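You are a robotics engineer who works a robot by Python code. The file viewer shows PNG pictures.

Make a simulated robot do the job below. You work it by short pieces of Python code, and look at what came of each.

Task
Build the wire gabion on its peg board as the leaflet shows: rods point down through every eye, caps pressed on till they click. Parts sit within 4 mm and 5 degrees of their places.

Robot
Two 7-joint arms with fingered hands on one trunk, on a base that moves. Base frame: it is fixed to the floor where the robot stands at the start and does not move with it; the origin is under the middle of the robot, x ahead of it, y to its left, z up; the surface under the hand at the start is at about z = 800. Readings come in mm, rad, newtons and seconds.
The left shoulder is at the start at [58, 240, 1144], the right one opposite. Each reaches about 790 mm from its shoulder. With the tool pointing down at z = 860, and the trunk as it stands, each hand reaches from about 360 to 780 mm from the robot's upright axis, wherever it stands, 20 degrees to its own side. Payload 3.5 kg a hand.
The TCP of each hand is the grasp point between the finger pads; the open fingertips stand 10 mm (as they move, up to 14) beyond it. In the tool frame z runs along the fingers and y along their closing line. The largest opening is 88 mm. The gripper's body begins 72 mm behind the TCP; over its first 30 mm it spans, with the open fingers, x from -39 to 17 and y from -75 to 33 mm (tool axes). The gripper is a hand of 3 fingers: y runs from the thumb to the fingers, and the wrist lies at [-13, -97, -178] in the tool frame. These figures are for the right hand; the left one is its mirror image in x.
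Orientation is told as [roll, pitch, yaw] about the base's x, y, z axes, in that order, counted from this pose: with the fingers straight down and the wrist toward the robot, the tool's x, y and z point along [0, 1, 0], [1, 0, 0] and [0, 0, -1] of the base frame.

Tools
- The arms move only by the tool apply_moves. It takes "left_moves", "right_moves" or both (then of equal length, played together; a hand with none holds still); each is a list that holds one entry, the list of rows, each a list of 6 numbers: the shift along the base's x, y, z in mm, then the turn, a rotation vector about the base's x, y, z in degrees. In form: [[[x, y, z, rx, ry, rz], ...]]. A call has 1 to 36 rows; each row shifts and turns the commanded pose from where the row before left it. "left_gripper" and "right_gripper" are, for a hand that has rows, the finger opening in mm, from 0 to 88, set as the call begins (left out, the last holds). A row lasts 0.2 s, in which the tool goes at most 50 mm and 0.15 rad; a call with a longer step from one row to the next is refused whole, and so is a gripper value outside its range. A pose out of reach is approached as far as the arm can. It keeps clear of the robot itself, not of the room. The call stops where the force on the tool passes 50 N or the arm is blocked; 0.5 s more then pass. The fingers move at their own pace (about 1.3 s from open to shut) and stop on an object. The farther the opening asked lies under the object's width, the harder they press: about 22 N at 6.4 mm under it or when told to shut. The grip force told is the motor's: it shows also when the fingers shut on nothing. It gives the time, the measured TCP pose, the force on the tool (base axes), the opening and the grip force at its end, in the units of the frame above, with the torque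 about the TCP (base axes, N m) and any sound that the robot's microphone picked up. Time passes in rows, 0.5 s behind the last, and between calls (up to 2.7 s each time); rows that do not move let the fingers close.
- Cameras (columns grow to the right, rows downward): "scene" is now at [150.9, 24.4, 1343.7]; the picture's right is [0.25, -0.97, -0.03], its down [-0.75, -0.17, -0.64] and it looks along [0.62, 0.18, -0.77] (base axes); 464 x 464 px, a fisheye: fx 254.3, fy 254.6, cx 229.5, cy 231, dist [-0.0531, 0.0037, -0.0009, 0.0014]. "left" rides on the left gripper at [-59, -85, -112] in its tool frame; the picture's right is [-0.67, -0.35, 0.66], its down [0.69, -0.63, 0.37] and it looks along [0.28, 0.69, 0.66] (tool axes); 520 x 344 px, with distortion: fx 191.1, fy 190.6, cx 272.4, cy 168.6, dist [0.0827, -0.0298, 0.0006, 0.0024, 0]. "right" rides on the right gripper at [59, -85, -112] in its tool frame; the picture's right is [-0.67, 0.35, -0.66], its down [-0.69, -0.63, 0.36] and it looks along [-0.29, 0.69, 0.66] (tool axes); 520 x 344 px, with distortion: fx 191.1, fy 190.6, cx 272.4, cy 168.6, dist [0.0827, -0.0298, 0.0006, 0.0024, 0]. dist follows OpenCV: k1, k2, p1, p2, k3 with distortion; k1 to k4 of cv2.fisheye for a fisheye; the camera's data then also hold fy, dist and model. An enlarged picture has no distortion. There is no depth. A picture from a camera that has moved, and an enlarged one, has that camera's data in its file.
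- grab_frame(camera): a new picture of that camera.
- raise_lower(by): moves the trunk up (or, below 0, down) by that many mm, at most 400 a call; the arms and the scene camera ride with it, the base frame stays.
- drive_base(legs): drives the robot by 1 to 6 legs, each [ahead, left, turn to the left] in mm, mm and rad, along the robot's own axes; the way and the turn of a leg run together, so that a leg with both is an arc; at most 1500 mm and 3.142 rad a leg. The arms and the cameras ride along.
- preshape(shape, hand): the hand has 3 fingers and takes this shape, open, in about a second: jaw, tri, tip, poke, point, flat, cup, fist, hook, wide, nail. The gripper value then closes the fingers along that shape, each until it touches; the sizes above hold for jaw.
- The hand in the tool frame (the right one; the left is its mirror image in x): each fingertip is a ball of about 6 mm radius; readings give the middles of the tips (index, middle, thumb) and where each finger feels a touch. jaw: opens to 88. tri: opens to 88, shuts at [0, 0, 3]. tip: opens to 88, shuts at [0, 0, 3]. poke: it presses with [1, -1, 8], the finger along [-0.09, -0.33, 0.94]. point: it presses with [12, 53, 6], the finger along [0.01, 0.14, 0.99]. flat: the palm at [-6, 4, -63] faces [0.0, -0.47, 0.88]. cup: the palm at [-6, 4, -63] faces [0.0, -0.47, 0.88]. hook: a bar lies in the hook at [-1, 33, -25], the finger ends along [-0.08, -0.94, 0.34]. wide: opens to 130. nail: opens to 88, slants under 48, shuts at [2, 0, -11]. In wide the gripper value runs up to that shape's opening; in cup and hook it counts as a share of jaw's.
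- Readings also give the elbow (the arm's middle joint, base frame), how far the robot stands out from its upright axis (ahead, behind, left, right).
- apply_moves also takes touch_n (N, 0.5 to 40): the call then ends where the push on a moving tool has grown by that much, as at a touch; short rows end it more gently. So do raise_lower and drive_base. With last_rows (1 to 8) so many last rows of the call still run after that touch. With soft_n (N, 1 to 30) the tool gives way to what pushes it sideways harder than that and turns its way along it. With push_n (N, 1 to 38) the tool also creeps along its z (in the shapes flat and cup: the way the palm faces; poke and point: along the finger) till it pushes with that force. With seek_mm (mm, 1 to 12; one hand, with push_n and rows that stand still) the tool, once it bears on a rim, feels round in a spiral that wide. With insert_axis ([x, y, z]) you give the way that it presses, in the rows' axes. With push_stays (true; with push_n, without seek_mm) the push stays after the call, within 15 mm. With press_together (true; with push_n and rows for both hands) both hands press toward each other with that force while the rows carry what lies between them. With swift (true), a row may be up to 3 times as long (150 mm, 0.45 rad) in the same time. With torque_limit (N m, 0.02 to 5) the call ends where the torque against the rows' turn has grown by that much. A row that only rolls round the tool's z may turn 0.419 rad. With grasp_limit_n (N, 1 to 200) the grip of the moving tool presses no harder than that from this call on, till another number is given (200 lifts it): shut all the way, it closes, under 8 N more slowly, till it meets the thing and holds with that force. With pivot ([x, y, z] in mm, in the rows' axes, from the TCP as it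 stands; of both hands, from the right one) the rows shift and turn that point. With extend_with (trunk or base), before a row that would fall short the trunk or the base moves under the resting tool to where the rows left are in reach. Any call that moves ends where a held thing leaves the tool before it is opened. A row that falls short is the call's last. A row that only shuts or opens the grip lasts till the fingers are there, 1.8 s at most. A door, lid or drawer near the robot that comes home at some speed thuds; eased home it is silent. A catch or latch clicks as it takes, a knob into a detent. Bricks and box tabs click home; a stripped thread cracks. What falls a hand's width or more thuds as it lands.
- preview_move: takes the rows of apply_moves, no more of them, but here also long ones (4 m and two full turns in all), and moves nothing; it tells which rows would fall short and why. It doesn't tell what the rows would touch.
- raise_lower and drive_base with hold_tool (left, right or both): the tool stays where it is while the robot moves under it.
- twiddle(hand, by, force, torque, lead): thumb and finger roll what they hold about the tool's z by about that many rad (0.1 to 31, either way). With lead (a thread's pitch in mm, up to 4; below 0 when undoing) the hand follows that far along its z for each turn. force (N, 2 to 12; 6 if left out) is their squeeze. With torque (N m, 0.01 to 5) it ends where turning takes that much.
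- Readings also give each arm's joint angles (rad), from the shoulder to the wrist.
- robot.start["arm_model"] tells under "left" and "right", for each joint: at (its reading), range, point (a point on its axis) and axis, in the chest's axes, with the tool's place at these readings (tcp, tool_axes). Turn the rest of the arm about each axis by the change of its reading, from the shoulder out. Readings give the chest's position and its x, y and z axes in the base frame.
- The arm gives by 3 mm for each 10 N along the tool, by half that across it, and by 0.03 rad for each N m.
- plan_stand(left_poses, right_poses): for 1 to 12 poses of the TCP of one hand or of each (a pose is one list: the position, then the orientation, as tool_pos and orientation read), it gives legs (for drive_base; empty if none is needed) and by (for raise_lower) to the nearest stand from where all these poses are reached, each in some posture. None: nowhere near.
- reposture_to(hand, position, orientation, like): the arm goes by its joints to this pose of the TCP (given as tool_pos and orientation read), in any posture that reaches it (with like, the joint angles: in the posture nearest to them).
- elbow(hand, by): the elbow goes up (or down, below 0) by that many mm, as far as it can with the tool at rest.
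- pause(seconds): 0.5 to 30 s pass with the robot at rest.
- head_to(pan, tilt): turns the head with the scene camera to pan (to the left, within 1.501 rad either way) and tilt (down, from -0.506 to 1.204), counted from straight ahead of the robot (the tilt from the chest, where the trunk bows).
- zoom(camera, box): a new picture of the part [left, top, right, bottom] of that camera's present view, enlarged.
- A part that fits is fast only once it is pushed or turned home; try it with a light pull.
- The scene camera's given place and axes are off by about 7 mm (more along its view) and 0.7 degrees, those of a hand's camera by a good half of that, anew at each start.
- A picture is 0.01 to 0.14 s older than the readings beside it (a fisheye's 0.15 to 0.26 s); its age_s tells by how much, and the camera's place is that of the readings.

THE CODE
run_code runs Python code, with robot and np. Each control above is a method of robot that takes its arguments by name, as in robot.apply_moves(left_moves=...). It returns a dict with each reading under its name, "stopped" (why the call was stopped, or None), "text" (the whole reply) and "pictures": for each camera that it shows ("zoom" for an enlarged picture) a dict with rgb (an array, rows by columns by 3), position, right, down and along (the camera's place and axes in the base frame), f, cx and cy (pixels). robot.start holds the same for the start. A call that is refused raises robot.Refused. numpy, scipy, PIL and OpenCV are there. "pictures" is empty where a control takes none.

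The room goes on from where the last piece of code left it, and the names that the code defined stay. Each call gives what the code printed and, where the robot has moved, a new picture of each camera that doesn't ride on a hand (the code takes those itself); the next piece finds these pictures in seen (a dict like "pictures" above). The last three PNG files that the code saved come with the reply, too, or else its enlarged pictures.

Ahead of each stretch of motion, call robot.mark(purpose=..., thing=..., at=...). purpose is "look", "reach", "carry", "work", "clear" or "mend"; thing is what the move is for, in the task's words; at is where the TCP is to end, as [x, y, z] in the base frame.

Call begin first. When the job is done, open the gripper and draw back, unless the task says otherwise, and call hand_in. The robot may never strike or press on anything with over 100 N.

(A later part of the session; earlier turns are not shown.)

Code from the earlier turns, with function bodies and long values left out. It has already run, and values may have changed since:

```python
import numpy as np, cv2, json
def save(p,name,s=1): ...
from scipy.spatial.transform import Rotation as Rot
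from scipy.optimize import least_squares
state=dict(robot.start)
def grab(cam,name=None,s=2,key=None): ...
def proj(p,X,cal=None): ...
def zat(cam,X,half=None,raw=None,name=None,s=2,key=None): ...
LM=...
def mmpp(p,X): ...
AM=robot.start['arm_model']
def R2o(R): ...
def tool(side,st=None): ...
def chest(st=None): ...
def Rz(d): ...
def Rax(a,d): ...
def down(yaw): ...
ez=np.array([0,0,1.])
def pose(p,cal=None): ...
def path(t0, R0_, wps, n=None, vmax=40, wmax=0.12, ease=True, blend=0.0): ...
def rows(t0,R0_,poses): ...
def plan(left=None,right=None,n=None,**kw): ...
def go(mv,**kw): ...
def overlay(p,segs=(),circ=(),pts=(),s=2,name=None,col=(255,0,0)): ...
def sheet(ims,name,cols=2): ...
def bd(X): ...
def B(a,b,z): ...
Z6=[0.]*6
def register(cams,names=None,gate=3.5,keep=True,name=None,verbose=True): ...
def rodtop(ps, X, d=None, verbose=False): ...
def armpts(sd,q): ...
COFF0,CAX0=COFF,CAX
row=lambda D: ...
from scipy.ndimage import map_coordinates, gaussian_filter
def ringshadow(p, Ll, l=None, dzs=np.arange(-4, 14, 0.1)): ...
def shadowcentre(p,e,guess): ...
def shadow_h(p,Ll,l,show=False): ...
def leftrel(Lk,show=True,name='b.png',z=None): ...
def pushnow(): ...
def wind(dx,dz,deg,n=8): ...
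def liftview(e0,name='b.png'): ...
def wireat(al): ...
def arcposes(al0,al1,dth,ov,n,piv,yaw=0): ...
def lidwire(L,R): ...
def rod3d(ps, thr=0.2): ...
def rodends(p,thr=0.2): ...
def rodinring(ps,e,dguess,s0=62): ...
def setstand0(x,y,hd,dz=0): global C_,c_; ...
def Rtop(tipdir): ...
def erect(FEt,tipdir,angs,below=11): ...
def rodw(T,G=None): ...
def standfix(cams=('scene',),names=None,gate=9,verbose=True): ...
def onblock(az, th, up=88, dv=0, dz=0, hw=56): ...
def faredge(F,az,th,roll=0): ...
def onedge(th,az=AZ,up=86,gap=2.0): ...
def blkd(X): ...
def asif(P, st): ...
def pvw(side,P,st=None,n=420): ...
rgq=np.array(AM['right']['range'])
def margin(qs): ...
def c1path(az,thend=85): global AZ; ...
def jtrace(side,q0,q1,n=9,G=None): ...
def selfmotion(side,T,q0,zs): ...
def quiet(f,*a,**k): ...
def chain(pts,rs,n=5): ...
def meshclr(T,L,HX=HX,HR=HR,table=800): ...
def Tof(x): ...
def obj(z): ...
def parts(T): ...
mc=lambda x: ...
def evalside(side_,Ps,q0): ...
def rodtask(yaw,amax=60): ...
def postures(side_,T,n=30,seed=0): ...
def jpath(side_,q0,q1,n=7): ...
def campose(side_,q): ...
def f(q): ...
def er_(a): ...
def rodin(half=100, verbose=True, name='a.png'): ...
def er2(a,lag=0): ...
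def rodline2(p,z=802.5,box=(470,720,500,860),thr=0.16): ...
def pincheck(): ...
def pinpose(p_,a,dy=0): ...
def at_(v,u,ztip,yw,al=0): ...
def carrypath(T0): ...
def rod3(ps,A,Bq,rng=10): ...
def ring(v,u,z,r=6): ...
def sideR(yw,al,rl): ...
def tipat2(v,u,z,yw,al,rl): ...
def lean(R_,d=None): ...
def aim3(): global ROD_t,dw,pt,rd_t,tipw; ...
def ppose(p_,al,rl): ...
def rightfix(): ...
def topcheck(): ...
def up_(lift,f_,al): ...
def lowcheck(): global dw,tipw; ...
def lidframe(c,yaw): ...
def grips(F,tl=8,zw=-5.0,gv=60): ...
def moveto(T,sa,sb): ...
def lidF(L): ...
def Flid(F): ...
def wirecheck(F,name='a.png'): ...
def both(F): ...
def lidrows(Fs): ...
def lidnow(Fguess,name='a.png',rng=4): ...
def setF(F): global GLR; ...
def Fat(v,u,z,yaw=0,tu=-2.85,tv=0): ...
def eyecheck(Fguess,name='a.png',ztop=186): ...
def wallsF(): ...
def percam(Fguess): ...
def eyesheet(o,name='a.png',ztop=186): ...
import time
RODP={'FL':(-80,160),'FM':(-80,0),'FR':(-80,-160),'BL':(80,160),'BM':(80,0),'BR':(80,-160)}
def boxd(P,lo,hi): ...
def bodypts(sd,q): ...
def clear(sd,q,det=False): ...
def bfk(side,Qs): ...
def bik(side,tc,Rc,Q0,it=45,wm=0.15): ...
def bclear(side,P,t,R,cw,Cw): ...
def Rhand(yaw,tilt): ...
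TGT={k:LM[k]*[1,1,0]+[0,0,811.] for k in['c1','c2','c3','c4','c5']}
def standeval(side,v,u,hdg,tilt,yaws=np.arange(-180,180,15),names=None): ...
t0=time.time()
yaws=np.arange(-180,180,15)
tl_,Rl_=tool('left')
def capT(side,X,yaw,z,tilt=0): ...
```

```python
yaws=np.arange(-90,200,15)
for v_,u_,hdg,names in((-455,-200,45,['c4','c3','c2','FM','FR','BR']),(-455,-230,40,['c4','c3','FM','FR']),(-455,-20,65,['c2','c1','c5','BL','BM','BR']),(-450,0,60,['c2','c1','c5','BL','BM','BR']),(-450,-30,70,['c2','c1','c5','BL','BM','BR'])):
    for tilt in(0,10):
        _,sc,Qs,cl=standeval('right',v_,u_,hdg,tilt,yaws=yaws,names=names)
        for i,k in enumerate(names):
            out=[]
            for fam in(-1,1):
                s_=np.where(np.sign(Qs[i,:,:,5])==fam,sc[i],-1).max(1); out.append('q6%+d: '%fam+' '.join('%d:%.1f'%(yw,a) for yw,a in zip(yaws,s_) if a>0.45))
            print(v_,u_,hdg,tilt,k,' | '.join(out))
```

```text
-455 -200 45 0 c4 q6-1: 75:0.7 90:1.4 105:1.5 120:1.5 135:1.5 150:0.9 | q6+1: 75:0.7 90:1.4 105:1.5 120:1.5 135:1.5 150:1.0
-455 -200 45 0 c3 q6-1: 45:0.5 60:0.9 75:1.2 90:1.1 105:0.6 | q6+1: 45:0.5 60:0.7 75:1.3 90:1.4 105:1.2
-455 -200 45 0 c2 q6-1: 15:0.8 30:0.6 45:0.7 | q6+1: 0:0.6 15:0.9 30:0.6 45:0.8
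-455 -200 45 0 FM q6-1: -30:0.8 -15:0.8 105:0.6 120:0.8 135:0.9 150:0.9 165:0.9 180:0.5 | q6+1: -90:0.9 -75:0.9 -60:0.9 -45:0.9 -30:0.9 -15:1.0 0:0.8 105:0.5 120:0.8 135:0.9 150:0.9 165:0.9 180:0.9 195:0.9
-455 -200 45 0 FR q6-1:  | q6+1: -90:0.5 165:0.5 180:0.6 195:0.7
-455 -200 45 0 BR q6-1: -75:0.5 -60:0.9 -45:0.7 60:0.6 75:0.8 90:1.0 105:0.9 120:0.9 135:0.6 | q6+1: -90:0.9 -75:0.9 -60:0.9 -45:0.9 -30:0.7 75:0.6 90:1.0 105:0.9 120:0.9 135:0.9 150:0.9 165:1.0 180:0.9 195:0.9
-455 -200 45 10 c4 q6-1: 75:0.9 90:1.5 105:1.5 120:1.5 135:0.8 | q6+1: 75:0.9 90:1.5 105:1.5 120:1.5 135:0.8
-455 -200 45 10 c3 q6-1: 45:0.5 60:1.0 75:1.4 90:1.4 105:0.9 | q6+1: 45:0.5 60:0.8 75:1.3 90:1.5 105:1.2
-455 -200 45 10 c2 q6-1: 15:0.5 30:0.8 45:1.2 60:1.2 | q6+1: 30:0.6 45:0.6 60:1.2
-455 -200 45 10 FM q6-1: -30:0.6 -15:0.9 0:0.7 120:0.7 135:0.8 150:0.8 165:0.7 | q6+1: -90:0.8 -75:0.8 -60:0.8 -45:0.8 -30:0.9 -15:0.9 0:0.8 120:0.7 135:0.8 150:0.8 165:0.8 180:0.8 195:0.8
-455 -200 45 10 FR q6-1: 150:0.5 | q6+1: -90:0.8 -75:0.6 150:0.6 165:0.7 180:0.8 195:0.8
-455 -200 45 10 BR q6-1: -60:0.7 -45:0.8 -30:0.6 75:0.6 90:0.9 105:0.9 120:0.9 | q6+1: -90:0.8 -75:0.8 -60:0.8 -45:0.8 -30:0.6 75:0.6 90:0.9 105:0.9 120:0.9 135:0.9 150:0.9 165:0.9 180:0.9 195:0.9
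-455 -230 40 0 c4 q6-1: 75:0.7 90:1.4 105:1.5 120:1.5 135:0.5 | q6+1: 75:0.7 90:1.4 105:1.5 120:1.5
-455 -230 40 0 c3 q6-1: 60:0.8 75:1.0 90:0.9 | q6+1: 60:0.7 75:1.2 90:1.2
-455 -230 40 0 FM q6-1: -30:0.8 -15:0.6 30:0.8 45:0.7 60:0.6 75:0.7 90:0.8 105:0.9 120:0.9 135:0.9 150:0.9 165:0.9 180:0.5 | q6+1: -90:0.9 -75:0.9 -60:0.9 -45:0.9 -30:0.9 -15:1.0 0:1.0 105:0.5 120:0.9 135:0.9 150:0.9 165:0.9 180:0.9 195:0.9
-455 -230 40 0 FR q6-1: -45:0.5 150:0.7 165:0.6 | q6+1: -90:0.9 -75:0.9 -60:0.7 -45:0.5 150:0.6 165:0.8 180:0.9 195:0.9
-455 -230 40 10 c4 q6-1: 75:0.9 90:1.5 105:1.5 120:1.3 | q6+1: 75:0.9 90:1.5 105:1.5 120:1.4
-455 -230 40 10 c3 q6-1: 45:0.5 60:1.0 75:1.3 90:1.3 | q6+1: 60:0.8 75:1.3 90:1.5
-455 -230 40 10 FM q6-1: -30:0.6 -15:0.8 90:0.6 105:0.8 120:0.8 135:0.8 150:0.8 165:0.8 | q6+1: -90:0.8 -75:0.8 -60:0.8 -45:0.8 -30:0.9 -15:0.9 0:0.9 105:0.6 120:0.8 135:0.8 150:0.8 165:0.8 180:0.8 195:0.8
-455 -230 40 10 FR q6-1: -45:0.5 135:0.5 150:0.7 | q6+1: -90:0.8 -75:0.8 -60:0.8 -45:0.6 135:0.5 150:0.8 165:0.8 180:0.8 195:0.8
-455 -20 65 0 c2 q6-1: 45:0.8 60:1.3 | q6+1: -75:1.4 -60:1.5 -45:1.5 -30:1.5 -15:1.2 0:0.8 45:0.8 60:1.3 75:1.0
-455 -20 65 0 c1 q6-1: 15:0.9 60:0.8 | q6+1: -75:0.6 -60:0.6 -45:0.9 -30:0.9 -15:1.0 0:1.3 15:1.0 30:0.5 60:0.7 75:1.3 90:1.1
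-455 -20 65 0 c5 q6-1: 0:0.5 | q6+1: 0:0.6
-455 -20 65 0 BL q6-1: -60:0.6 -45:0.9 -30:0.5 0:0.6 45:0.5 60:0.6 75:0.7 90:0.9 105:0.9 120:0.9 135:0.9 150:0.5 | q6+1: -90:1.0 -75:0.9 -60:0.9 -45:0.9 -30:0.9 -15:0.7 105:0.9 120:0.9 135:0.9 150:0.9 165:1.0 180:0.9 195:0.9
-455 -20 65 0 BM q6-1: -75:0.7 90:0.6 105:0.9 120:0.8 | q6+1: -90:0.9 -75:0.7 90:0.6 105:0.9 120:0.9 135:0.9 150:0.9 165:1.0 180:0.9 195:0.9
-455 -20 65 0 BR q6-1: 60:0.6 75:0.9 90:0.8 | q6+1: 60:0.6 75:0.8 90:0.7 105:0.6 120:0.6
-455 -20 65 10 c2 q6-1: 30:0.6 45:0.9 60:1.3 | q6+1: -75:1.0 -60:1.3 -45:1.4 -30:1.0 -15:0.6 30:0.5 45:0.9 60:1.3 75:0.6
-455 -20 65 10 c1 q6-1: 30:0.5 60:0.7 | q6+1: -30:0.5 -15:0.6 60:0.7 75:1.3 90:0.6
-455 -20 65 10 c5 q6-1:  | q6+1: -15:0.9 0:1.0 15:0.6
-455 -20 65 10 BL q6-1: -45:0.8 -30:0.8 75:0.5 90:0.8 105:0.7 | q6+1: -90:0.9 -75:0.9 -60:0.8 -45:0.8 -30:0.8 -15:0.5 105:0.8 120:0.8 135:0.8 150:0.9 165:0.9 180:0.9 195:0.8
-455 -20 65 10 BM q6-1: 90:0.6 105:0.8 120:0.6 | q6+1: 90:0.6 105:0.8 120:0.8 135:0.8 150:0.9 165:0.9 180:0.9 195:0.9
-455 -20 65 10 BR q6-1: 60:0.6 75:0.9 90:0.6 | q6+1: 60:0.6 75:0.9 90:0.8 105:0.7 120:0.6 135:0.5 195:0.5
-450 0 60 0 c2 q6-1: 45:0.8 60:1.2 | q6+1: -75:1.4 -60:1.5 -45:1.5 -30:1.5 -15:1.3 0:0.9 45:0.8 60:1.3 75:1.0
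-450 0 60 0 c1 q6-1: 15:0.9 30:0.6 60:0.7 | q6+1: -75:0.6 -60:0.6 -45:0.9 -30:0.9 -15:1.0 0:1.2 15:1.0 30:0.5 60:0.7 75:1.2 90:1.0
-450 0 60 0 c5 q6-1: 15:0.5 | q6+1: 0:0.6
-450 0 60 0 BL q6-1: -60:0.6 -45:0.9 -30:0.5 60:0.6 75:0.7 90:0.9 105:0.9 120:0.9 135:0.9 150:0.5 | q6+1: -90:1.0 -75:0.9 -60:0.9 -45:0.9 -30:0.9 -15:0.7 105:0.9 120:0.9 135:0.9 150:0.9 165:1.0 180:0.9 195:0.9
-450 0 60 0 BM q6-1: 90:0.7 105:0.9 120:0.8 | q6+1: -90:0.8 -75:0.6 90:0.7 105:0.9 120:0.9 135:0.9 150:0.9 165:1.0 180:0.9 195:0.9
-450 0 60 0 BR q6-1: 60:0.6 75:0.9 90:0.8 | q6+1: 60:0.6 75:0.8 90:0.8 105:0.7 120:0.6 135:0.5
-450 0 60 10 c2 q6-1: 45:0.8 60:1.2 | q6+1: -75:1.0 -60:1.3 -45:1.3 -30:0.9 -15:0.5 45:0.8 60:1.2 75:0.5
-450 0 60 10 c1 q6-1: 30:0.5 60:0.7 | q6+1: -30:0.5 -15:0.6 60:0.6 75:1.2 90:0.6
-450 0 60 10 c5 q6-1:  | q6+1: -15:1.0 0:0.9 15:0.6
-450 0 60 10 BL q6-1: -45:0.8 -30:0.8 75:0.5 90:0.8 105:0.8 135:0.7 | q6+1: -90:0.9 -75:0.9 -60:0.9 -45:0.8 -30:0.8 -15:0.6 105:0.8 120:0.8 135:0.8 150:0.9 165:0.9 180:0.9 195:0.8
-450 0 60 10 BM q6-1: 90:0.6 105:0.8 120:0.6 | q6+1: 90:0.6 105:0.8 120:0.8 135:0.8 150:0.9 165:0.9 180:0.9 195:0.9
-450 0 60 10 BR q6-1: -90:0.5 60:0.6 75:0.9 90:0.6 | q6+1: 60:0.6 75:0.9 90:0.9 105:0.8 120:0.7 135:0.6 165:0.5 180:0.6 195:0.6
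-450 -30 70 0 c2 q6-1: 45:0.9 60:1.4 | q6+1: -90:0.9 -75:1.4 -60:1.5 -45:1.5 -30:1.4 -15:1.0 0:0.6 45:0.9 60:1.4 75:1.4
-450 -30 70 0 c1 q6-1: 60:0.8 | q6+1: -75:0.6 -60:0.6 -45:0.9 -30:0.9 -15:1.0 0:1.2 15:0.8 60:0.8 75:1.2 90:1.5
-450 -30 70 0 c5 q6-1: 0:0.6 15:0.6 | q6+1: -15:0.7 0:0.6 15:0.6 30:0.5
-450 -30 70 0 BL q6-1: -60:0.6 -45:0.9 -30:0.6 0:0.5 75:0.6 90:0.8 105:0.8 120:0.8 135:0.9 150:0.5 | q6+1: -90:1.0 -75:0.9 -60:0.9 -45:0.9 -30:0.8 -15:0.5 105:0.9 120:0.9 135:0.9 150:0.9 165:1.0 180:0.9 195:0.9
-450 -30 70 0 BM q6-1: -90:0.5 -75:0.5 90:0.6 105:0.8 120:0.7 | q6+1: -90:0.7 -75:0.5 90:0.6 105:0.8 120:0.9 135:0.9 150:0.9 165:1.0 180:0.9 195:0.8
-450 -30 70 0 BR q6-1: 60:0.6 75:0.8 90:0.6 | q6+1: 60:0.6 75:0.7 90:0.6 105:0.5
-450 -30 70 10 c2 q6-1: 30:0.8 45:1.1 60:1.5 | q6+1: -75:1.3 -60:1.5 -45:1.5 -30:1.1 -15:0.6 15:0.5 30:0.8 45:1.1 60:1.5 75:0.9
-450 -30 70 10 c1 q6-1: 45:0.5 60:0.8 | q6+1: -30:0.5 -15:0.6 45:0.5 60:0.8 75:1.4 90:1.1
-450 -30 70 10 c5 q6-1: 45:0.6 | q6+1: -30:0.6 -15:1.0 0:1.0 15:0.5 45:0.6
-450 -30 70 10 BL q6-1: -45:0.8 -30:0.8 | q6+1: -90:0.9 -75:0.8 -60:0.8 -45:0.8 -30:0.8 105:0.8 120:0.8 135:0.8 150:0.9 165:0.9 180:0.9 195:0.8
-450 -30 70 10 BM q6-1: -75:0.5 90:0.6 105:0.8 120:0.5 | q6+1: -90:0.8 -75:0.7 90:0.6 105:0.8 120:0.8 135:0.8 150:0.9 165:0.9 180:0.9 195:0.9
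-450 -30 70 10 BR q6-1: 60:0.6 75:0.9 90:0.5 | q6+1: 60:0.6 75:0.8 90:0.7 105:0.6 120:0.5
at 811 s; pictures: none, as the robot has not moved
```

```python
tl_,Rl_=tool('left'); tr_,Rr_=tool('right')
H6=capT('left',LM['c6'],-5,865)
W=[(tl_+[0,8,62],Rl_),(np.array([590,600,1030.]),Rhand(-55,0)),capT('left',LM['c6']-[0,25,0],-10,915),H6]
P=path(tl_,Rl_,W,blend=0.7)
PARK=(np.array([520,-60,1065.]),Rhand(92,0))
Pr=path(tr_,Rr_,[(tr_+[0,-8,62],Rr_),PARK],blend=0.6,vmax=30)
Pr=Pr+[Pr[-1]]*(len(P)-len(Pr))
qs,tx=evalside('left',P,state['left_joint angles']); print(len(P),tx,[round(clear('left',q_)) for q_ in qs])
qr,tx=evalside('right',Pr,state['right_joint angles']); print(tx,[round(clear('right',q_)) for q_ in qr])
print([bd(p[0]).round(0).tolist() for p in P[:6]]); print([bd(p[0]).round(0).tolist() for p in Pr[:8]])
for yp in(-70,-85):
    W2=[capT('left',LM['c6'],-5,811),capT('left',LM['c6'],-5,880),(np.array([520,600,1060.]),Rhand(-45,0)),capT('left',B(-80,-100,0),yp,1055),capT('left',B(-80,-160,0),yp,1035),capT('left',B(-80,-160,0),yp,1003)]
    P2=path(*P[-1],W2,blend=0.7); qs2,tx=evalside('left',P2,qs[-1]); print('  ->FR',yp,len(P2),tx,[round(clear('left',q_)) for q_ in qs2],qs2[-1].round(2),armpts('left',qs2[-1])[0][[3,5]].round(0))
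    print(pvw('left',P+P2[:36-len(P)]))
mv0={'left_moves':[[Z6,Z6]+rows(tl_,Rl_,P)],'right_moves':[[Z6,Z6]+rows(tr_,Rr_,Pr)]}
print(robot.preview_move(**mv0)['text'][:300])
```

```text
16 err 0.1 min|q6| 0.68 margins [0.99, 1.08, 0.58, 0.83, 1.99, 1.8, 0.87] maxstep 0.12 [24, 56, 69, 81, 99, 102, 104, 102, 99, 99, 100, 102, 104, 109, 116, 108]
err 0.0 min|q6| 1.35 margins [1.85, 1.09, 1.94, 0.48, 0.11, 0.91, 2.62] maxstep 0.08 [23, 53, 71, 80, 93, 110, 130, 152, 175, 187, 187, 187, 187, 187, 187, 187]
[[61.0, 121.0, 177.0], [62.0, 131.0, 209.0], [63.0, 160.0, 219.0], [65.0, 198.0, 217.0], [67.0, 237.0, 215.0], [69.0, 275.0, 213.0]]
[[-61.0, -118.0, 177.0], [-61.0, -122.0, 207.0], [-61.0, -137.0, 225.0], [-61.0, -166.0, 229.0], [-60.0, -196.0, 232.0], [-59.0, -226.0, 235.0], [-59.0, -255.0, 238.0], [-58.0, -285.0, 241.0]]
  ->FR -70 26 err 0.1 min|q6| 0.19 margins [0.44, 0.67, 0.42, 0.41, 1.41, 1.87, 0.0] maxstep 0.25 [89, 71, 97, 118, 118, 124, 131, 139, 148, 160, 173, 174, 148, 122, 103, 91, 89, 89, 88, 88, 87, 87, 84, 75, 53, 34] [ 2.5  0.3 -2.1  1.7 -0.2  0.2  2.6] [[ 346.  391. 1364.]
 [ 459.  201. 1181.]]
every row is in reach
  ->FR -85 26 err 0.1 min|q6| 0.53 margins [0.8, 0.79, 0.75, 0.45, 1.52, 1.87, 0.21] maxstep 0.17 [89, 71, 97, 118, 118, 124, 131, 139, 148, 160, 173, 174, 148, 123, 103, 92, 89, 89, 88, 88, 87, 87, 84, 75, 53, 34] [ 2.2  0.4 -1.8  1.6 -1.   0.5  2.7] [[ 396.  450. 1301.]
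 [ 485.  204. 1181.]]
every row is in reach
every row is in reach
left fingertips at the last pose, as now bent (base frame): [[592.0, 844.0, 861.0], [588.0, 858.0, 863.0], [587.0, 850.0, 861.0]]
right fingertips at the last pose, as now bent (base frame): [[517.0, -59.0, 1061.0], [529.0, -62.0, 1062.0], [521.0, -65.0, 1062.0]]
at 811 s; pictures: scene
```

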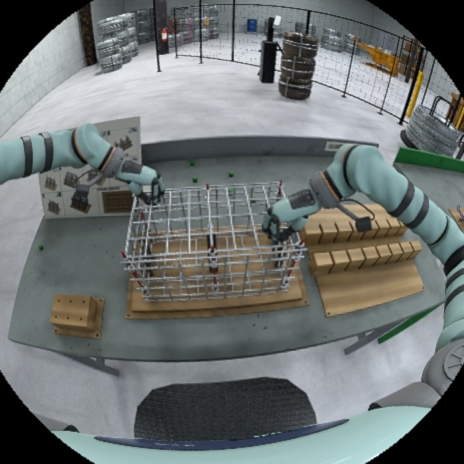

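```python
for yp in(-100,-115):
    W2=[capT('left',LM['c6'],-5,811),capT('left',LM['c6'],-5,880),(np.array([520,600,1060.]),Rhand(-55,0)),capT('left',B(-80,-100,0),yp,1055),capT('left',B(-80,-160,0),yp,1035),capT('left',B(-80,-160,0),yp,1003)]
    P2=path(*P[-1],W2,blend=0.7); qs2,tx=evalside('left',P2,qs[-1]); print('  ->FR',yp,len(P2),tx,qs2[-1].round(2),armpts('left',qs2[-1])[0][[3,5]].round(0))
for yw in(60,70,80):
  for X in([520,-60,1065.],[500,-40,1065.],[560,-40,1065.]):
    PARK=(np.array(X),Rhand(yw,0))
    Pr=path(tr_,Rr_,[(tr_+[0,-8,62],Rr_),PARK],blend=0.6,vmax=30)
    qr,tx=evalside('right',Pr,state['right_joint angles']); 
    camp=PARK[0]+PARK[1]@[59,-85,-112]; d=(B(-80,-160,190)-camp); d=PARK[1].T@d/np.linalg.norm(d)
    print(yw,X,tx,qr[-1].round(2),'off axis %.0f'%np.degrees(np.arccos(d@[-0.29,0.69,0.66])),d.round(2))
```

```text
->FR -100 26 err 0.1 min|q6| 0.67 margins [0.98, 0.78, 0.78, 0.54, 1.66, 1.76, 0.62] maxstep 0.16 [ 1.9  0.4 -1.6  1.5 -1.1  0.9  2.3] [[ 416.  465. 1244.]
 [ 510.  200. 1181.]]
  ->FR -115 26 err 0.1 min|q6| 0.67 margins [1.02, 0.72, 0.78, 0.59, 1.71, 1.67, 0.86] maxstep 0.16 [ 1.9  0.3 -1.5  1.3 -1.1  1.1  1.9] [[ 420.  451. 1222.]
 [ 533.  190. 1181.]]
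60 [520, -60, 1065.0] err 0.0 min|q6| 1.31 margins [1.53, 0.84, 1.94, 0.45, 0.41, 1.45, 2.79] maxstep 0.14 [ 0.4  1.7 -0.   2.   2.5 -1.3 -0.1] off axis 30 [0.2 0.8 0.6]
60 [500, -40, 1065.0] err 0.0 min|q6| 1.23 margins [1.42, 0.82, 1.94, 0.41, 0.43, 1.45, 2.79] maxstep 0.20 [ 0.3  1.7  0.1  2.1  2.4 -1.3 -0.1] off axis 24 [0.1 0.8 0.6]
60 [560, -40, 1065.0] err 0.0 min|q6| 1.35 margins [1.93, 1.01, 1.94, 0.48, 0.49, 1.43, 2.79] maxstep 0.07 [ 0.8  1.6 -0.4  1.9  2.4 -1.4 -0. ] off axis 36 [0.3 0.7 0.7]
70 [520, -60, 1065.0] err 0.0 min|q6| 1.35 margins [1.66, 0.95, 1.94, 0.48, 0.33, 1.35, 2.78] maxstep 0.10 [ 0.5  1.6 -0.1  1.9  2.5 -1.5 -0.2] off axis 25 [0.1 0.8 0.6]
70 [500, -40, 1065.0] err 0.0 min|q6| 1.35 margins [1.58, 0.91, 1.94, 0.45, 0.34, 1.44, 2.79] maxstep 0.14 [ 0.4  1.7 -0.   2.   2.5 -1.4 -0.2] off axis 20 [0.  0.8 0.6]
70 [560, -40, 1065.0] err 0.0 min|q6| 1.35 margins [1.95, 1.08, 1.94, 0.48, 0.4, 1.28, 2.79] maxstep 0.07 [ 0.8  1.5 -0.3  1.8  2.5 -1.6 -0.1] off axis 31 [0.2 0.7 0.6]
80 [520, -60, 1065.0] err 0.0 min|q6| 1.35 margins [1.76, 1.02, 1.94, 0.48, 0.23, 1.18, 2.7] maxstep 0.07 [ 0.6  1.5 -0.1  1.8  2.6 -1.7 -0.3] off axis 21 [0.  0.8 0.6]
80 [500, -40, 1065.0] err 0.0 min|q6| 1.35 margins [1.7, 0.99, 1.94, 0.47, 0.25, 1.26, 2.73] maxstep 0.10 [ 0.6  1.6 -0.1  1.9  2.6 -1.6 -0.3] off axis 16 [-0.1  0.8  0.6]
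80 [560, -40, 1065.0] err 0.0 min|q6| 1.35 margins [1.95, 1.15, 1.94, 0.48, 0.3, 1.12, 2.76] maxstep 0.07 [ 0.9  1.4 -0.3  1.7  2.6 -1.8 -0.2] off axis 27 [0.2 0.8 0.6]
at 811 s; pictures: none, as the robot has not moved
```

```python
PARK=(np.array([520,-50,1065.]),Rhand(70,0))
Pr=path(tr_,Rr_,[(tr_+[0,-6,62],Rr_),PARK],blend=0.6,vmax=30); 
print(len(P),len(Pr)); Pr=Pr+[Pr[-1]]*(len(P)-len(Pr))
L_=rows(tl_,Rl_,P); R__=rows(tr_,Rr_,Pr)
robot.mark(purpose='clear',thing='lid',at=[float(x) for x in P[2][0]])
r=go({'left_moves':[[Z6,Z6]+L_[:3]],'right_moves':[[Z6,Z6]+R__[:3]]},left_gripper=17,right_gripper=17)
Fg=Fat(0.5,0.5,171,yaw=0,tu=0,tv=0)
o=percam(Fg); eyesheet(o)
```

```text
16 10
stopped: None clock 813.9
left [594.1, 438.7, 1037.8] [-0.4, -6.25, -80.56] F [-0.1, 0.5, 0.1] M [-0.02, -0.02, 0.03] w 17.8 g 0.0 q [2.037, 1.091, -2.033, 1.475, -0.536, 1.026, 1.52] elb [330.4, 659.8, 1294.7]
right [497.7, 134.2, 1042.8] [0.17, -8.54, 93.51] F [-0.2, -0.4, 0.6] M [-0.02, 0.0, 0.01] w 16.4 g 0.2 q [1.025, 1.215, -0.586, 2.04, 2.375, -1.396, -0.173] elb [360.7, -215.3, 1124.8]
  > left joints allow a turn about the tool's z of: [5.411, -0.873]
  > right joints allow a turn about the tool's z of: [2.269, -0.698]
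scene centre [  1.7   1.1 170. ] rot [-0.04, -0.02, 0.2] score 0.31 [0. 0. 0. 0. 0. 0.]
left centre [  2.9   0.1 170.3] rot [-0.18, -0.24, 0.26] score 0.28 [0. 0. 0. 0. 0. 0.]
right centre [ -0.    1.2 171. ] rot [0.06, 0.23, 0.14] score 0.15 [0. 0. 0. 0. 0. 0.]
at 814 s; pictures: scene, a.png
```

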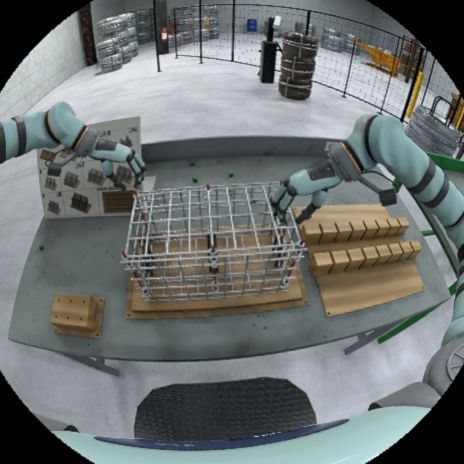

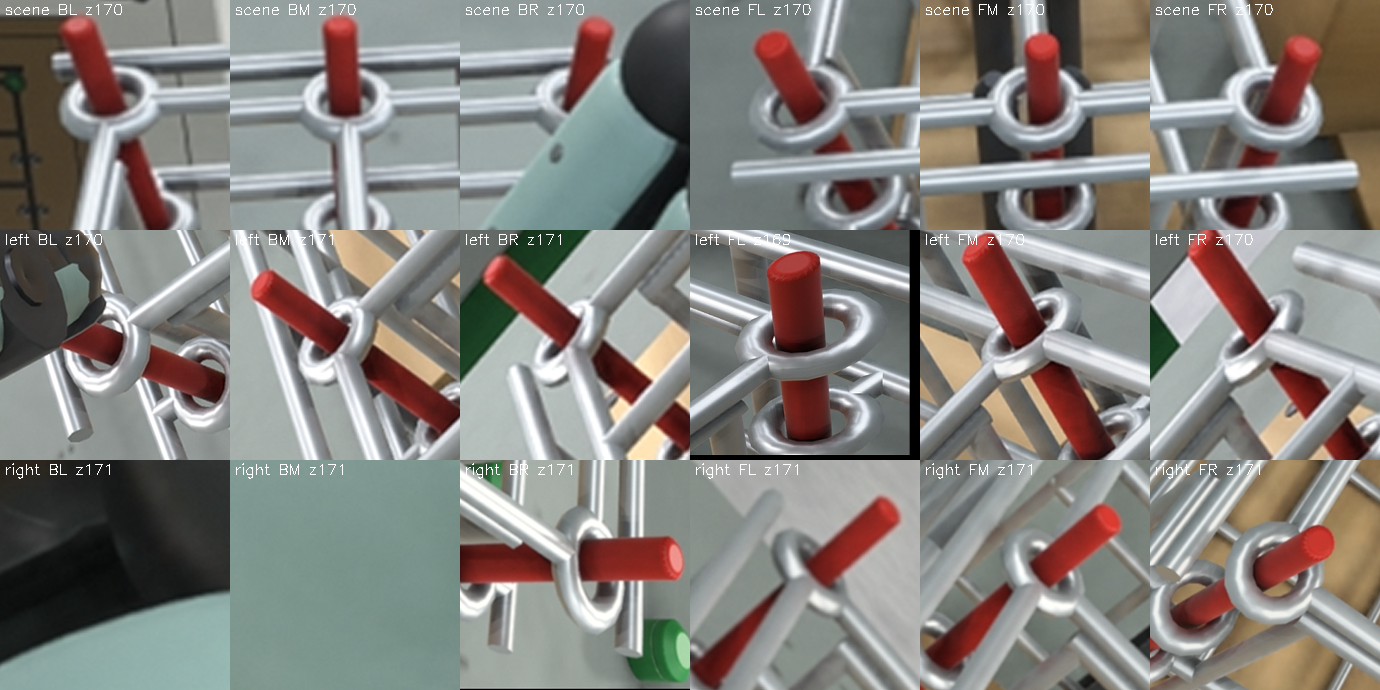

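```python
register(['scene','left','right'],verbose=True)
raws={cam:grab(cam) for cam in('scene','left','right')}
RT={}
for k,(v,u) in RODP.items():
    X=B(v,u,186); ps=[zat(cam,X,raw=raws[cam]) for cam in raws if (X-pose(raws[cam])[1])@pose(raws[cam])[0][:,2]>20]
    Y,e=rodtop(ps,X)
    if Y is not None: RT[k]=Y; print(k,(bd(Y)-[v,u,0]).round(1),e.round(1))
    else: print(k,None)
robot.mark(purpose='reach',thing='cap',at=[float(x) for x in H6[0]])
tl_,Rl_=tool('left'); tr_,Rr_=tool('right')
r=go({'left_moves':[rows(tl_,Rl_,P[3:])],'right_moves':[rows(tr_,Rr_,Pr[3:])]},left_gripper=26,right_gripper=26)
register(['scene','left'],verbose=True)
ps=[zat('scene',LM['c6']),zat('left',LM['c6'],half=50)]
ims=[overlay(p_,pts=[LM['c6']],s=1.3) for p_ in ps]+[overlay(grab('left'),pts=[LM['c6']],s=1.3),overlay(grab('right'),pts=[RT['FR']],s=1.3)]
sheet(ims,'a.png')
print(state['left_fingertips'])
```

```text
scene fix [ 0.4 -0.4  0.1] [-0.8 -0.6  0. ] {'sFL': 0.0, 'sFR': 0.1, 'sBL': 1.9, 'rFL': 0.1, 'rFR': 0.3, 'rBL': 0.4, 'bFL': 0.1, 'bFR': 0.0, 'bBR': 0.2}
left fix [-1.1  2.1 -0.5] [-1.  -0.6 -0.2] {'sBL': 0.1}
right fix [-0.4 -0.7  0.6] [ 0.5 -1.3  0.3] {'sFL': 0.1, 'sFR': 0.2, 'bFR': 0.1}
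FL [  1.1  -0.7 185.6] [0.3 0.6 0.3]
FM [  0.9  -1.1 185.9] [0.3 0.5 0.3]
FR [  0.8  -0.3 185.9] [0.2 0.4 0.3]
BL [ -0.5   2.8 181.5] [2.8 2.8]
BM [  0.8   0.8 185.6] [0.3 0.3]
BR [  0.5   1.4 185.2] [0.3 0.6 1. ]
stopped: None clock 817.6
left [592.7, 850.9, 865.6] [0.11, 0.11, -4.53] F [-0.2, -0.5, -0.3] M [0.02, 0.04, 0.05] w 25.8 g 0.1 q [1.449, 1.319, -2.066, 0.908, -0.37, 0.618, 1.972] elb [277.8, 738.2, 1179.1]
right [522.6, -48.7, 1064.0] [-0.17, 0.23, 69.73] F [0.7, 0.8, -0.1] M [0.02, -0.04, -0.02] w 25.2 g 0.1 q [0.67, 1.752, -0.36, 1.927, 2.587, -1.34, -0.337] elb [241.1, -276.5, 1217.3]
  > left joints allow a turn about the tool's z of: [0.349, -0.349]
  > right joints allow a turn about the tool's z of: [1.047, -0.524]
scene fix [ 0.5 -0.8  0. ] [-0.9 -0.7 -0.1] {'sFL': 0.1, 'sFR': 0.1, 'sBL': 2.0, 'sBR': 0.4, 'rFL': 0.2, 'rFR': 0.4, 'rBL': 0.4, 'bFL': 0.2, 'bFR': 0.1, 'bBR': 0.2}
[[-5.1, 18.2, 3.8], [9.9, 19.7, 3.1], [0.8, -19.3, 1.7]]
at 818 s; pictures: scene, a.png
```

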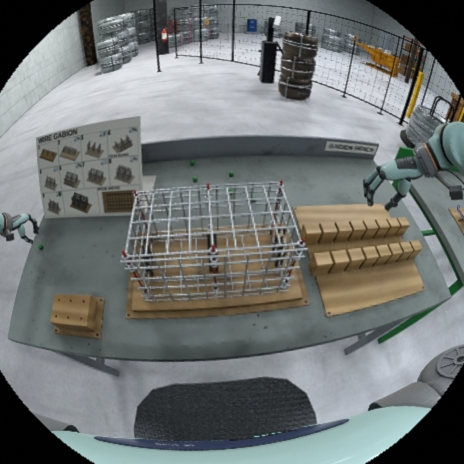

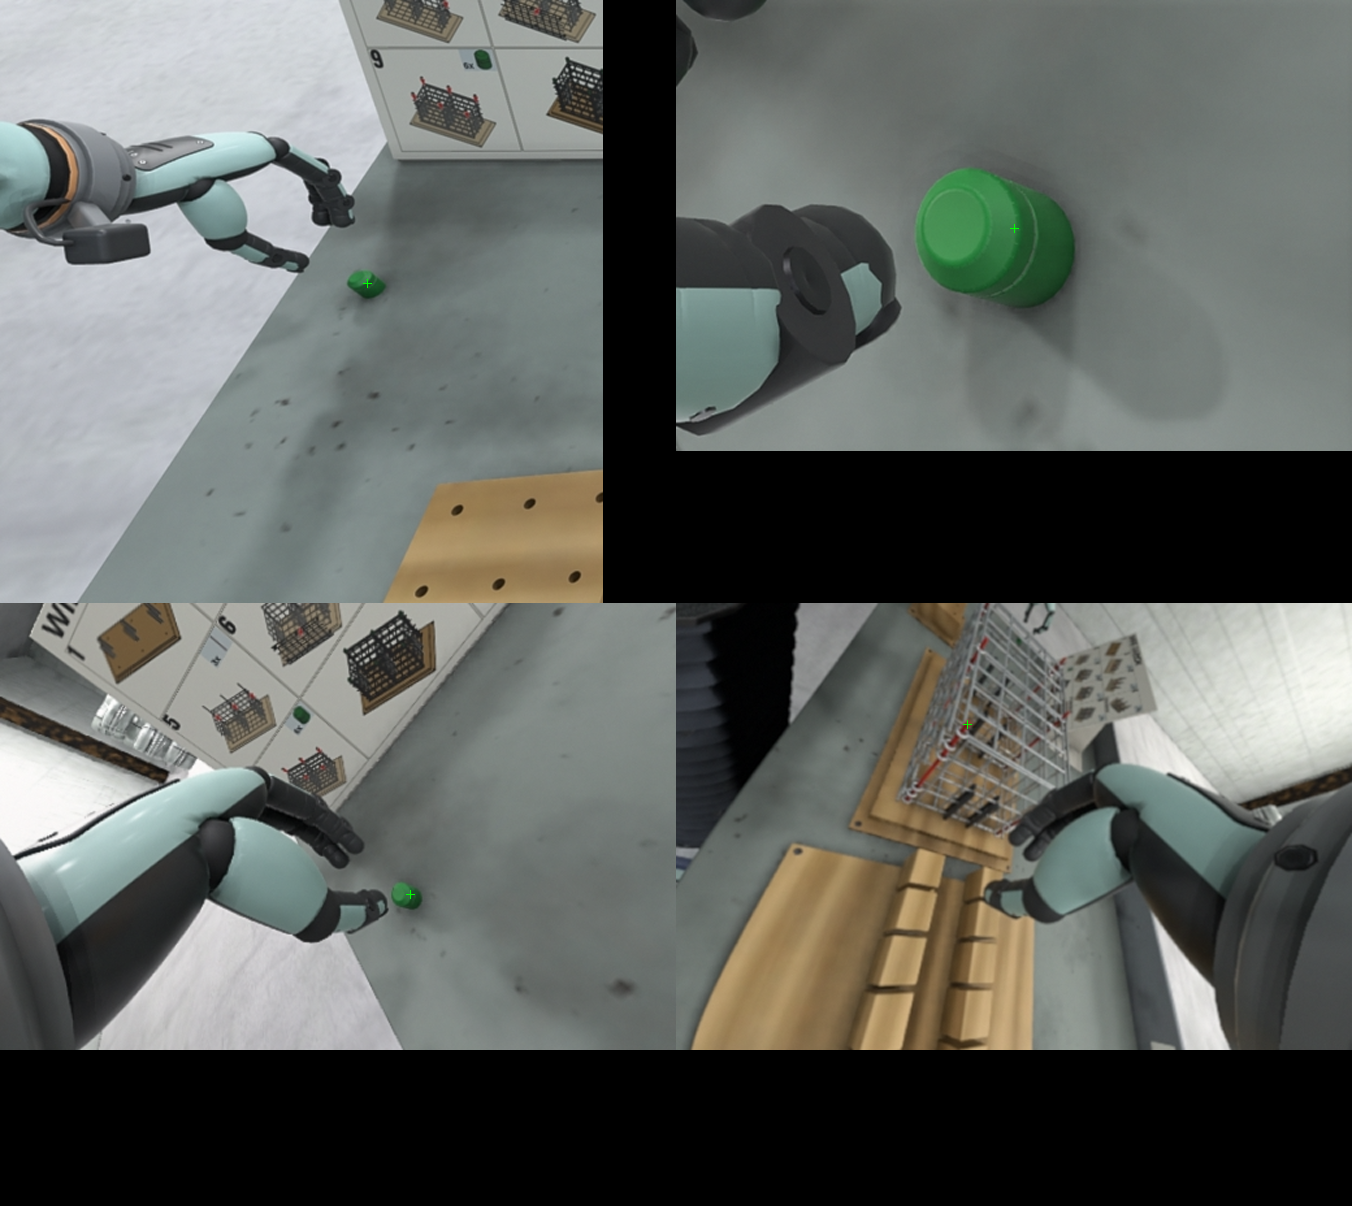

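```python
from scipy.spatial import ConvexHull
CAPD=[6.8,16.0,4.0,2.7]   # radius,height,top radius,chamfer height
def green(p):
    a=np.asarray(p['rgb']).astype(float); return cv2.GaussianBlur((a[...,1]-0.5*(a[...,0]+a[...,2]))/(a[...,1]+12),(0,0),0.8)
def cappts(X,ax,D=None):
    R,H,rt,hc=D if D is not None else CAPD; a=np.cross(ax,[1,0,0.]); a/=np.linalg.norm(a); b=np.cross(ax,a); th=np.linspace(0,2*np.pi,72,endpoint=False)[:,None]; cir=np.cos(th)*a+np.sin(th)*b
    return np.vstack([X+r_*cir+h*ax for r_,h in((R-0.6,0),(R,0.6),(R,H-hc),(rt,H))])
def capobs(p,X,ax,rng=3,D=None):
    uv=proj(p,cappts(X,ax,D)); hu=uv[ConvexHull(uv).vertices]; hu=np.vstack([hu,hu[:1]]); s=np.r_[0,np.cumsum(np.linalg.norm(np.diff(hu,axis=0),axis=1))]
    ss=np.linspace(0,s[-1],60,endpoint=False); f=lambda s_:np.c_[np.interp(s_%s[-1],s,hu[:,0]),np.interp(s_%s[-1],s,hu[:,1])]
    c=f(ss); tg=f(ss+s[-1]/200)-f(ss-s[-1]/200); n=np.c_[tg[:,1],-tg[:,0]]; n/=np.linalg.norm(n,axis=1)[:,None]; n*=np.sign(((c-c.mean(0))*n).sum(1))[:,None]
    k=mmpp(p,X); L=np.arange(-rng-1,rng+1,0.05)/k; g=green(p); out=[]
    for ci,ni in zip(c,n):
        pr=map_coordinates(g,[ci[1]+L*ni[1],ci[0]+L*ni[0]],order=1,mode='nearest'); hi=np.median(pr[:20]); lo=np.median(pr[-20:])
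        if hi<0.25 or hi-lo<0.17: continue
        i=np.argmax(pr<(hi+lo)/2)
        if i>5: out.append((ci+L[i]*ni,ni))
    return out,k
def capfit(ps,X,ax=None,free='xy',rng=3,name=None,verbose=True,prior=None):
    ps=[p for p in ps if p is not None]; ax0=ez if ax is None else ax; a=np.cross(ax0,[0,1,0.]); a/=np.linalg.norm(a); b=np.cross(ax0,a)
    w=np.array([0.01,0.01,0.01 if 'z' in free else 100]+[0.05 if 't' in free else 100]*2+[0.02 if 'd' in free else 100]*4)
    if prior is not None: w[:len(prior)]=prior
    def un(x):
        axx=ax0+np.radians(x[3])*a+np.radians(x[4])*b; axx/=np.linalg.norm(axx); return X+x[:3]+8*ax0-8*axx,axx,np.array(CAPD)+x[5:]
    x=np.zeros(9)
    for it in range(4):
        O=[capobs(p,*un(x)[:2],rng=rng if it<2 else 1.2,D=un(x)[2]) for p in ps]
        def f(x):
            Pm=cappts(*un(x)); out=[]
            for p,(ob,k) in zip(ps,O):
                if ob: uv=proj(p,Pm); N=np.array([o_[1] for o_ in ob]); E=np.array([o_[0] for o_ in ob]); out.append(((uv@N.T).max(0)-(E*N).sum(1))*k)
            return np.concatenate(out+[x*w])
        s=least_squares(f,x,loss='cauchy',f_scale=0.5 if it<2 else 0.2); x=s.x
    Xf,axf,D=un(x)
    if verbose: print('cap n',[len(o_[0]) for o_ in O],'med res %.2f'%np.median(np.abs(s.fun[:-9])),'bottom',Xf.round(1),'axis deg',np.degrees(axf[:2]).round(1),D.round(2) if 'd' in free else '')
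    if name:
        ims=[]
        for p,(ob,k) in zip(ps,O):
            uv=proj(p,cappts(Xf,axf,D)); c=uv.mean(0); h=16/k; M=np.array([[200/h,0,200-c[0]*200/h],[0,200/h,200-c[1]*200/h]]); im=cv2.warpAffine(np.asarray(p['rgb']).astype(np.uint8),M,(400,400),flags=cv2.INTER_CUBIC)
            cv2.polylines(im,[np.round((uv[ConvexHull(uv).vertices]@M[:,:2].T+M[:,2])*16).astype(np.int32)],True,(255,0,255),1,cv2.LINE_AA,4); ims.append(im)
        sheet(ims,name,cols=3)
    return Xf,axf,D
ps=[zat('left',LM['c6'],half=44),zat('scene',LM['c6'],half=39)]
X6=LM['c6']*[1,1,0]+[0,0,800.]
capfit(ps[:1],X6,free='xyd',name='a.png'); capfit(ps[1:],X6,free='xy');
Xf,_,D=capfit(ps[:1],X6,free='xyd',verbose=False); CAPD=list(D)
capfit(ps,X6,free='xyz',name='b.png');
print(tool('left'))
```

```text
cap n [60] med res 0.04 bottom [592.8 854.4 800. ] axis deg [ 0. -0.] [ 7.9 17.1  4.   1.6]
cap n [44] med res 0.24 bottom [592.2 851.8 800. ] axis deg [-0.  0.] 
cap n [60, 60] med res 0.09 bottom [593.6 855.  798.1] axis deg [ 0. -0.] 
(array([592.7, 850.9, 865.6]), array([[ 0.1,  1. , -0. ],
       [ 1. , -0.1,  0. ],
       [ 0. , -0. , -1. ]]))
at 818 s; pictures: a.png, b.png
```

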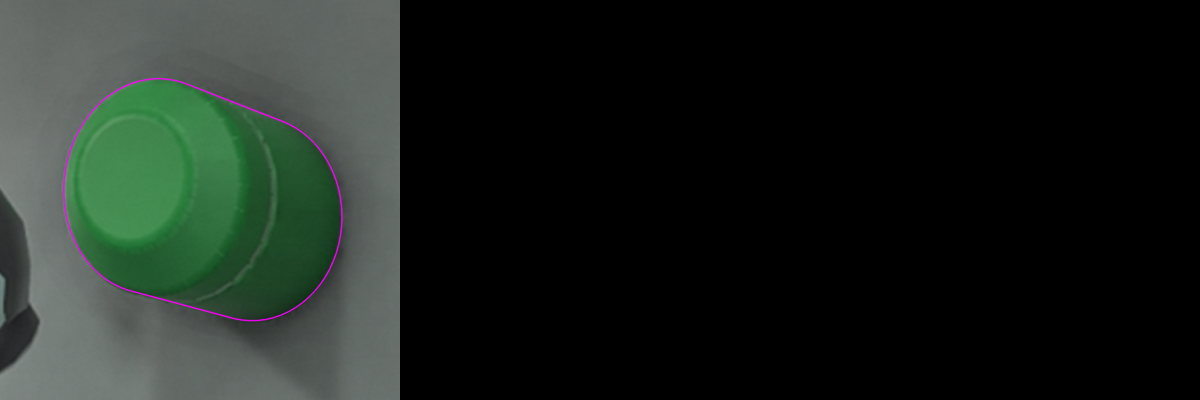

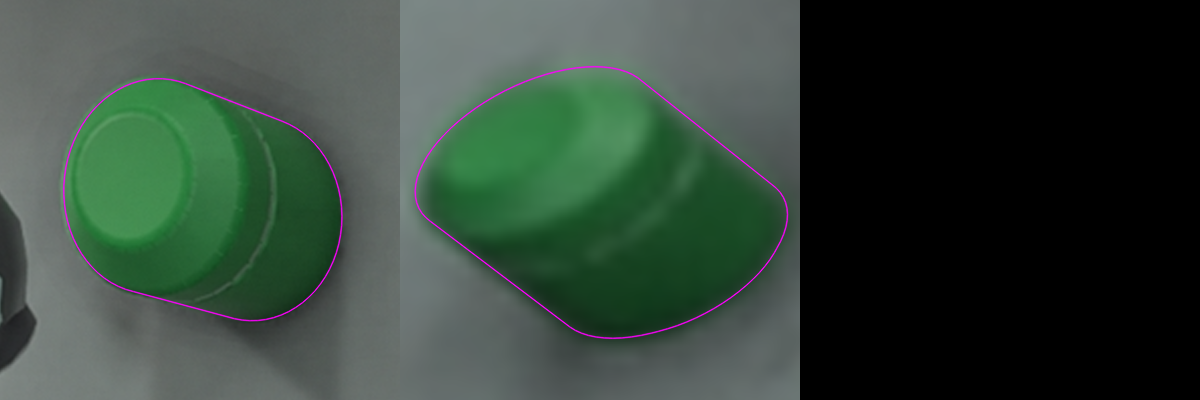

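```python
CAPD=[7.95,18,5,2.8]
Xf,_,_=capfit(ps[:1],X6,free='xy',name='b.png')
def capT(side,X,yaw,z,tilt=0):
    R=Rhand(yaw,tilt); sx=1 if side=='right' else -1
    return np.array([X[0],X[1],z])-R@[-2.2*sx,0.7,0],R
def intool(side,X): t,R=tool(side); return R.T@(X-t)
T=capT('left',Xf,-5,812.5)
robot.mark(purpose='reach',thing='cap',at=[float(x) for x in T[0]])
mv=plan(left=[(T[0]+[0,0,30],T[1]),T],vmax=16); mv['left_moves'][0].append(Z6)
r=go(mv)
p_=zat('left',Xf+8*ez,half=50)
Xg,_,_=capfit([p_],Xf,free='xy'); print(intool('left',Xg).round(1))
Xg2,_,_=capfit([p_],Xf,free='xyz',name='a.png'); print(intool('left',Xg2).round(1),state['left_fingertips'])
save(zat('left',Xf+8*ez,half=70),'b.png',1.5)
```

```text
cap n [60] med res 0.05 bottom [592.9 854.4 800. ] axis deg [ 0. -0.] 
stopped: None clock 819.8
left [592.3, 850.2, 811.6] [-0.06, 0.29, -5.04] F [-0.1, -0.5, 0.0] M [0.0, 0.0, 0.01] w 25.8 g 0.0 q [1.265, 1.206, -1.946, 0.744, -0.288, 0.637, 1.845] elb [289.9, 733.4, 1130.3]
  > left joints allow a turn about the tool's z of: [0.175, -0.524]
cap n [54] med res 0.10 bottom [592.1 853.5 800. ] axis deg [ 0. -0.] 
[ 3.3 -0.4 11.6]
cap n [54] med res 0.07 bottom [592.5 853.8 799.5] axis deg [ 0. -0.] 
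[ 3.6 -0.  12.1] [[-5.1, 18.2, 3.8], [9.9, 19.7, 3.1], [0.8, -19.3, 1.7]]
at 820 s; pictures: scene, a.png, b.png
```

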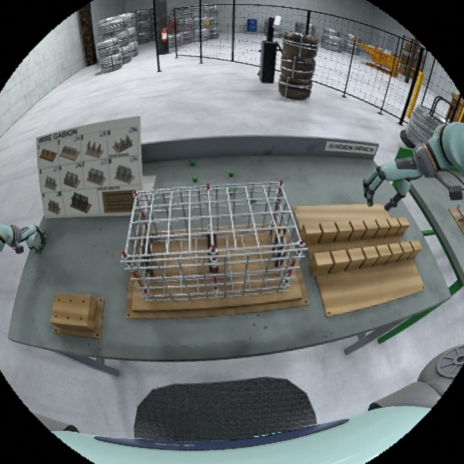

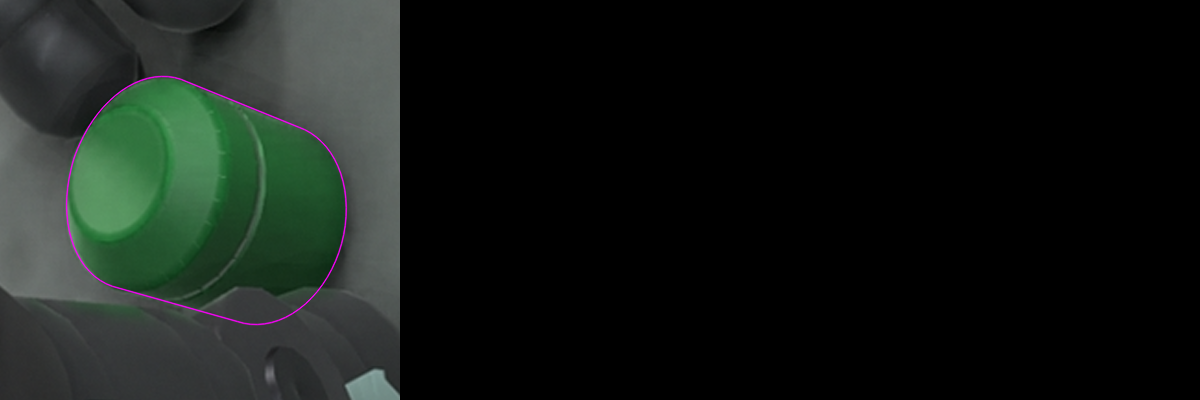

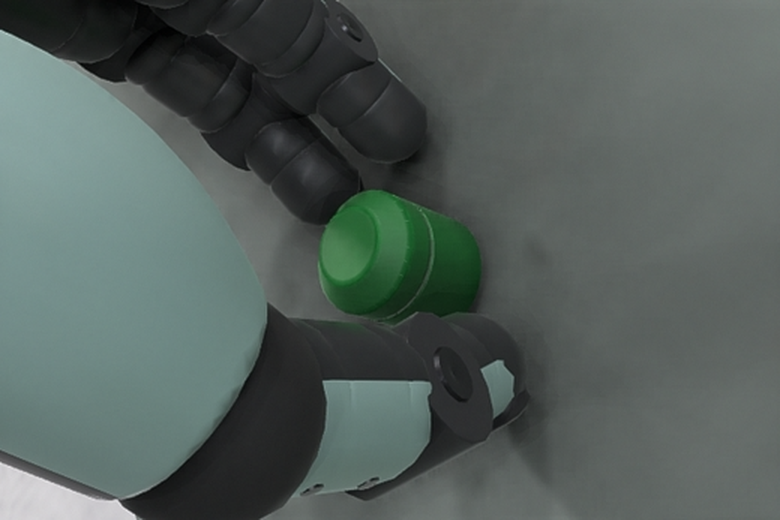

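```python
t_,R_=tool('left'); d=R_@[1.0,-0.7,0]
r=go({'left_moves':[[row(d),Z6,Z6,Z6]]},left_gripper=0,grasp_limit_n=7)
print(state['left_fingertips'])
p_=zat('left',Xf+8*ez,half=50)
Xg2,axg,_=capfit([p_],Xg,free='xyzt',name='a.png'); print(intool('left',Xg2).round(1),np.degrees(tool('left')[1].T@axg)[:2].round(1))
save(zat('left',Xf+8*ez,half=70),'b.png',1.5)
```

```text
stopped: None clock 821.1
left [590.9, 850.8, 811.7] [-0.06, 0.29, -5.04] F [-0.2, -0.1, 0.5] M [-0.01, 0.02, 0.0] w 9.0 g 5.2 q [1.264, 1.208, -1.946, 0.74, -0.288, 0.641, 1.843] elb [289.9, 733.4, 1130.3]
  > left_mean force: [0.36, -0.2, 0.09]
  > left_touch: [[-3.2, 5.6, 3.0], [7.9, 6.2, 3.2], [0.8, -7.5, 2.2]]
  > right_mean force: [0.09, -0.17, 0.18]
  > left joints allow a turn about the tool's z of: [0.175, -0.524]
[[-5.4, 10.3, 2.4], [9.6, 9.9, 3.1], [-0.9, -11.0, 3.2]]
cap n [33] med res 0.06 bottom [591.  852.2 801.9] axis deg [-2.4 -2.8] 
[1.4 0.1 9.8] [-3.1 -2.5]
at 821 s; pictures: scene, a.png, b.png
```

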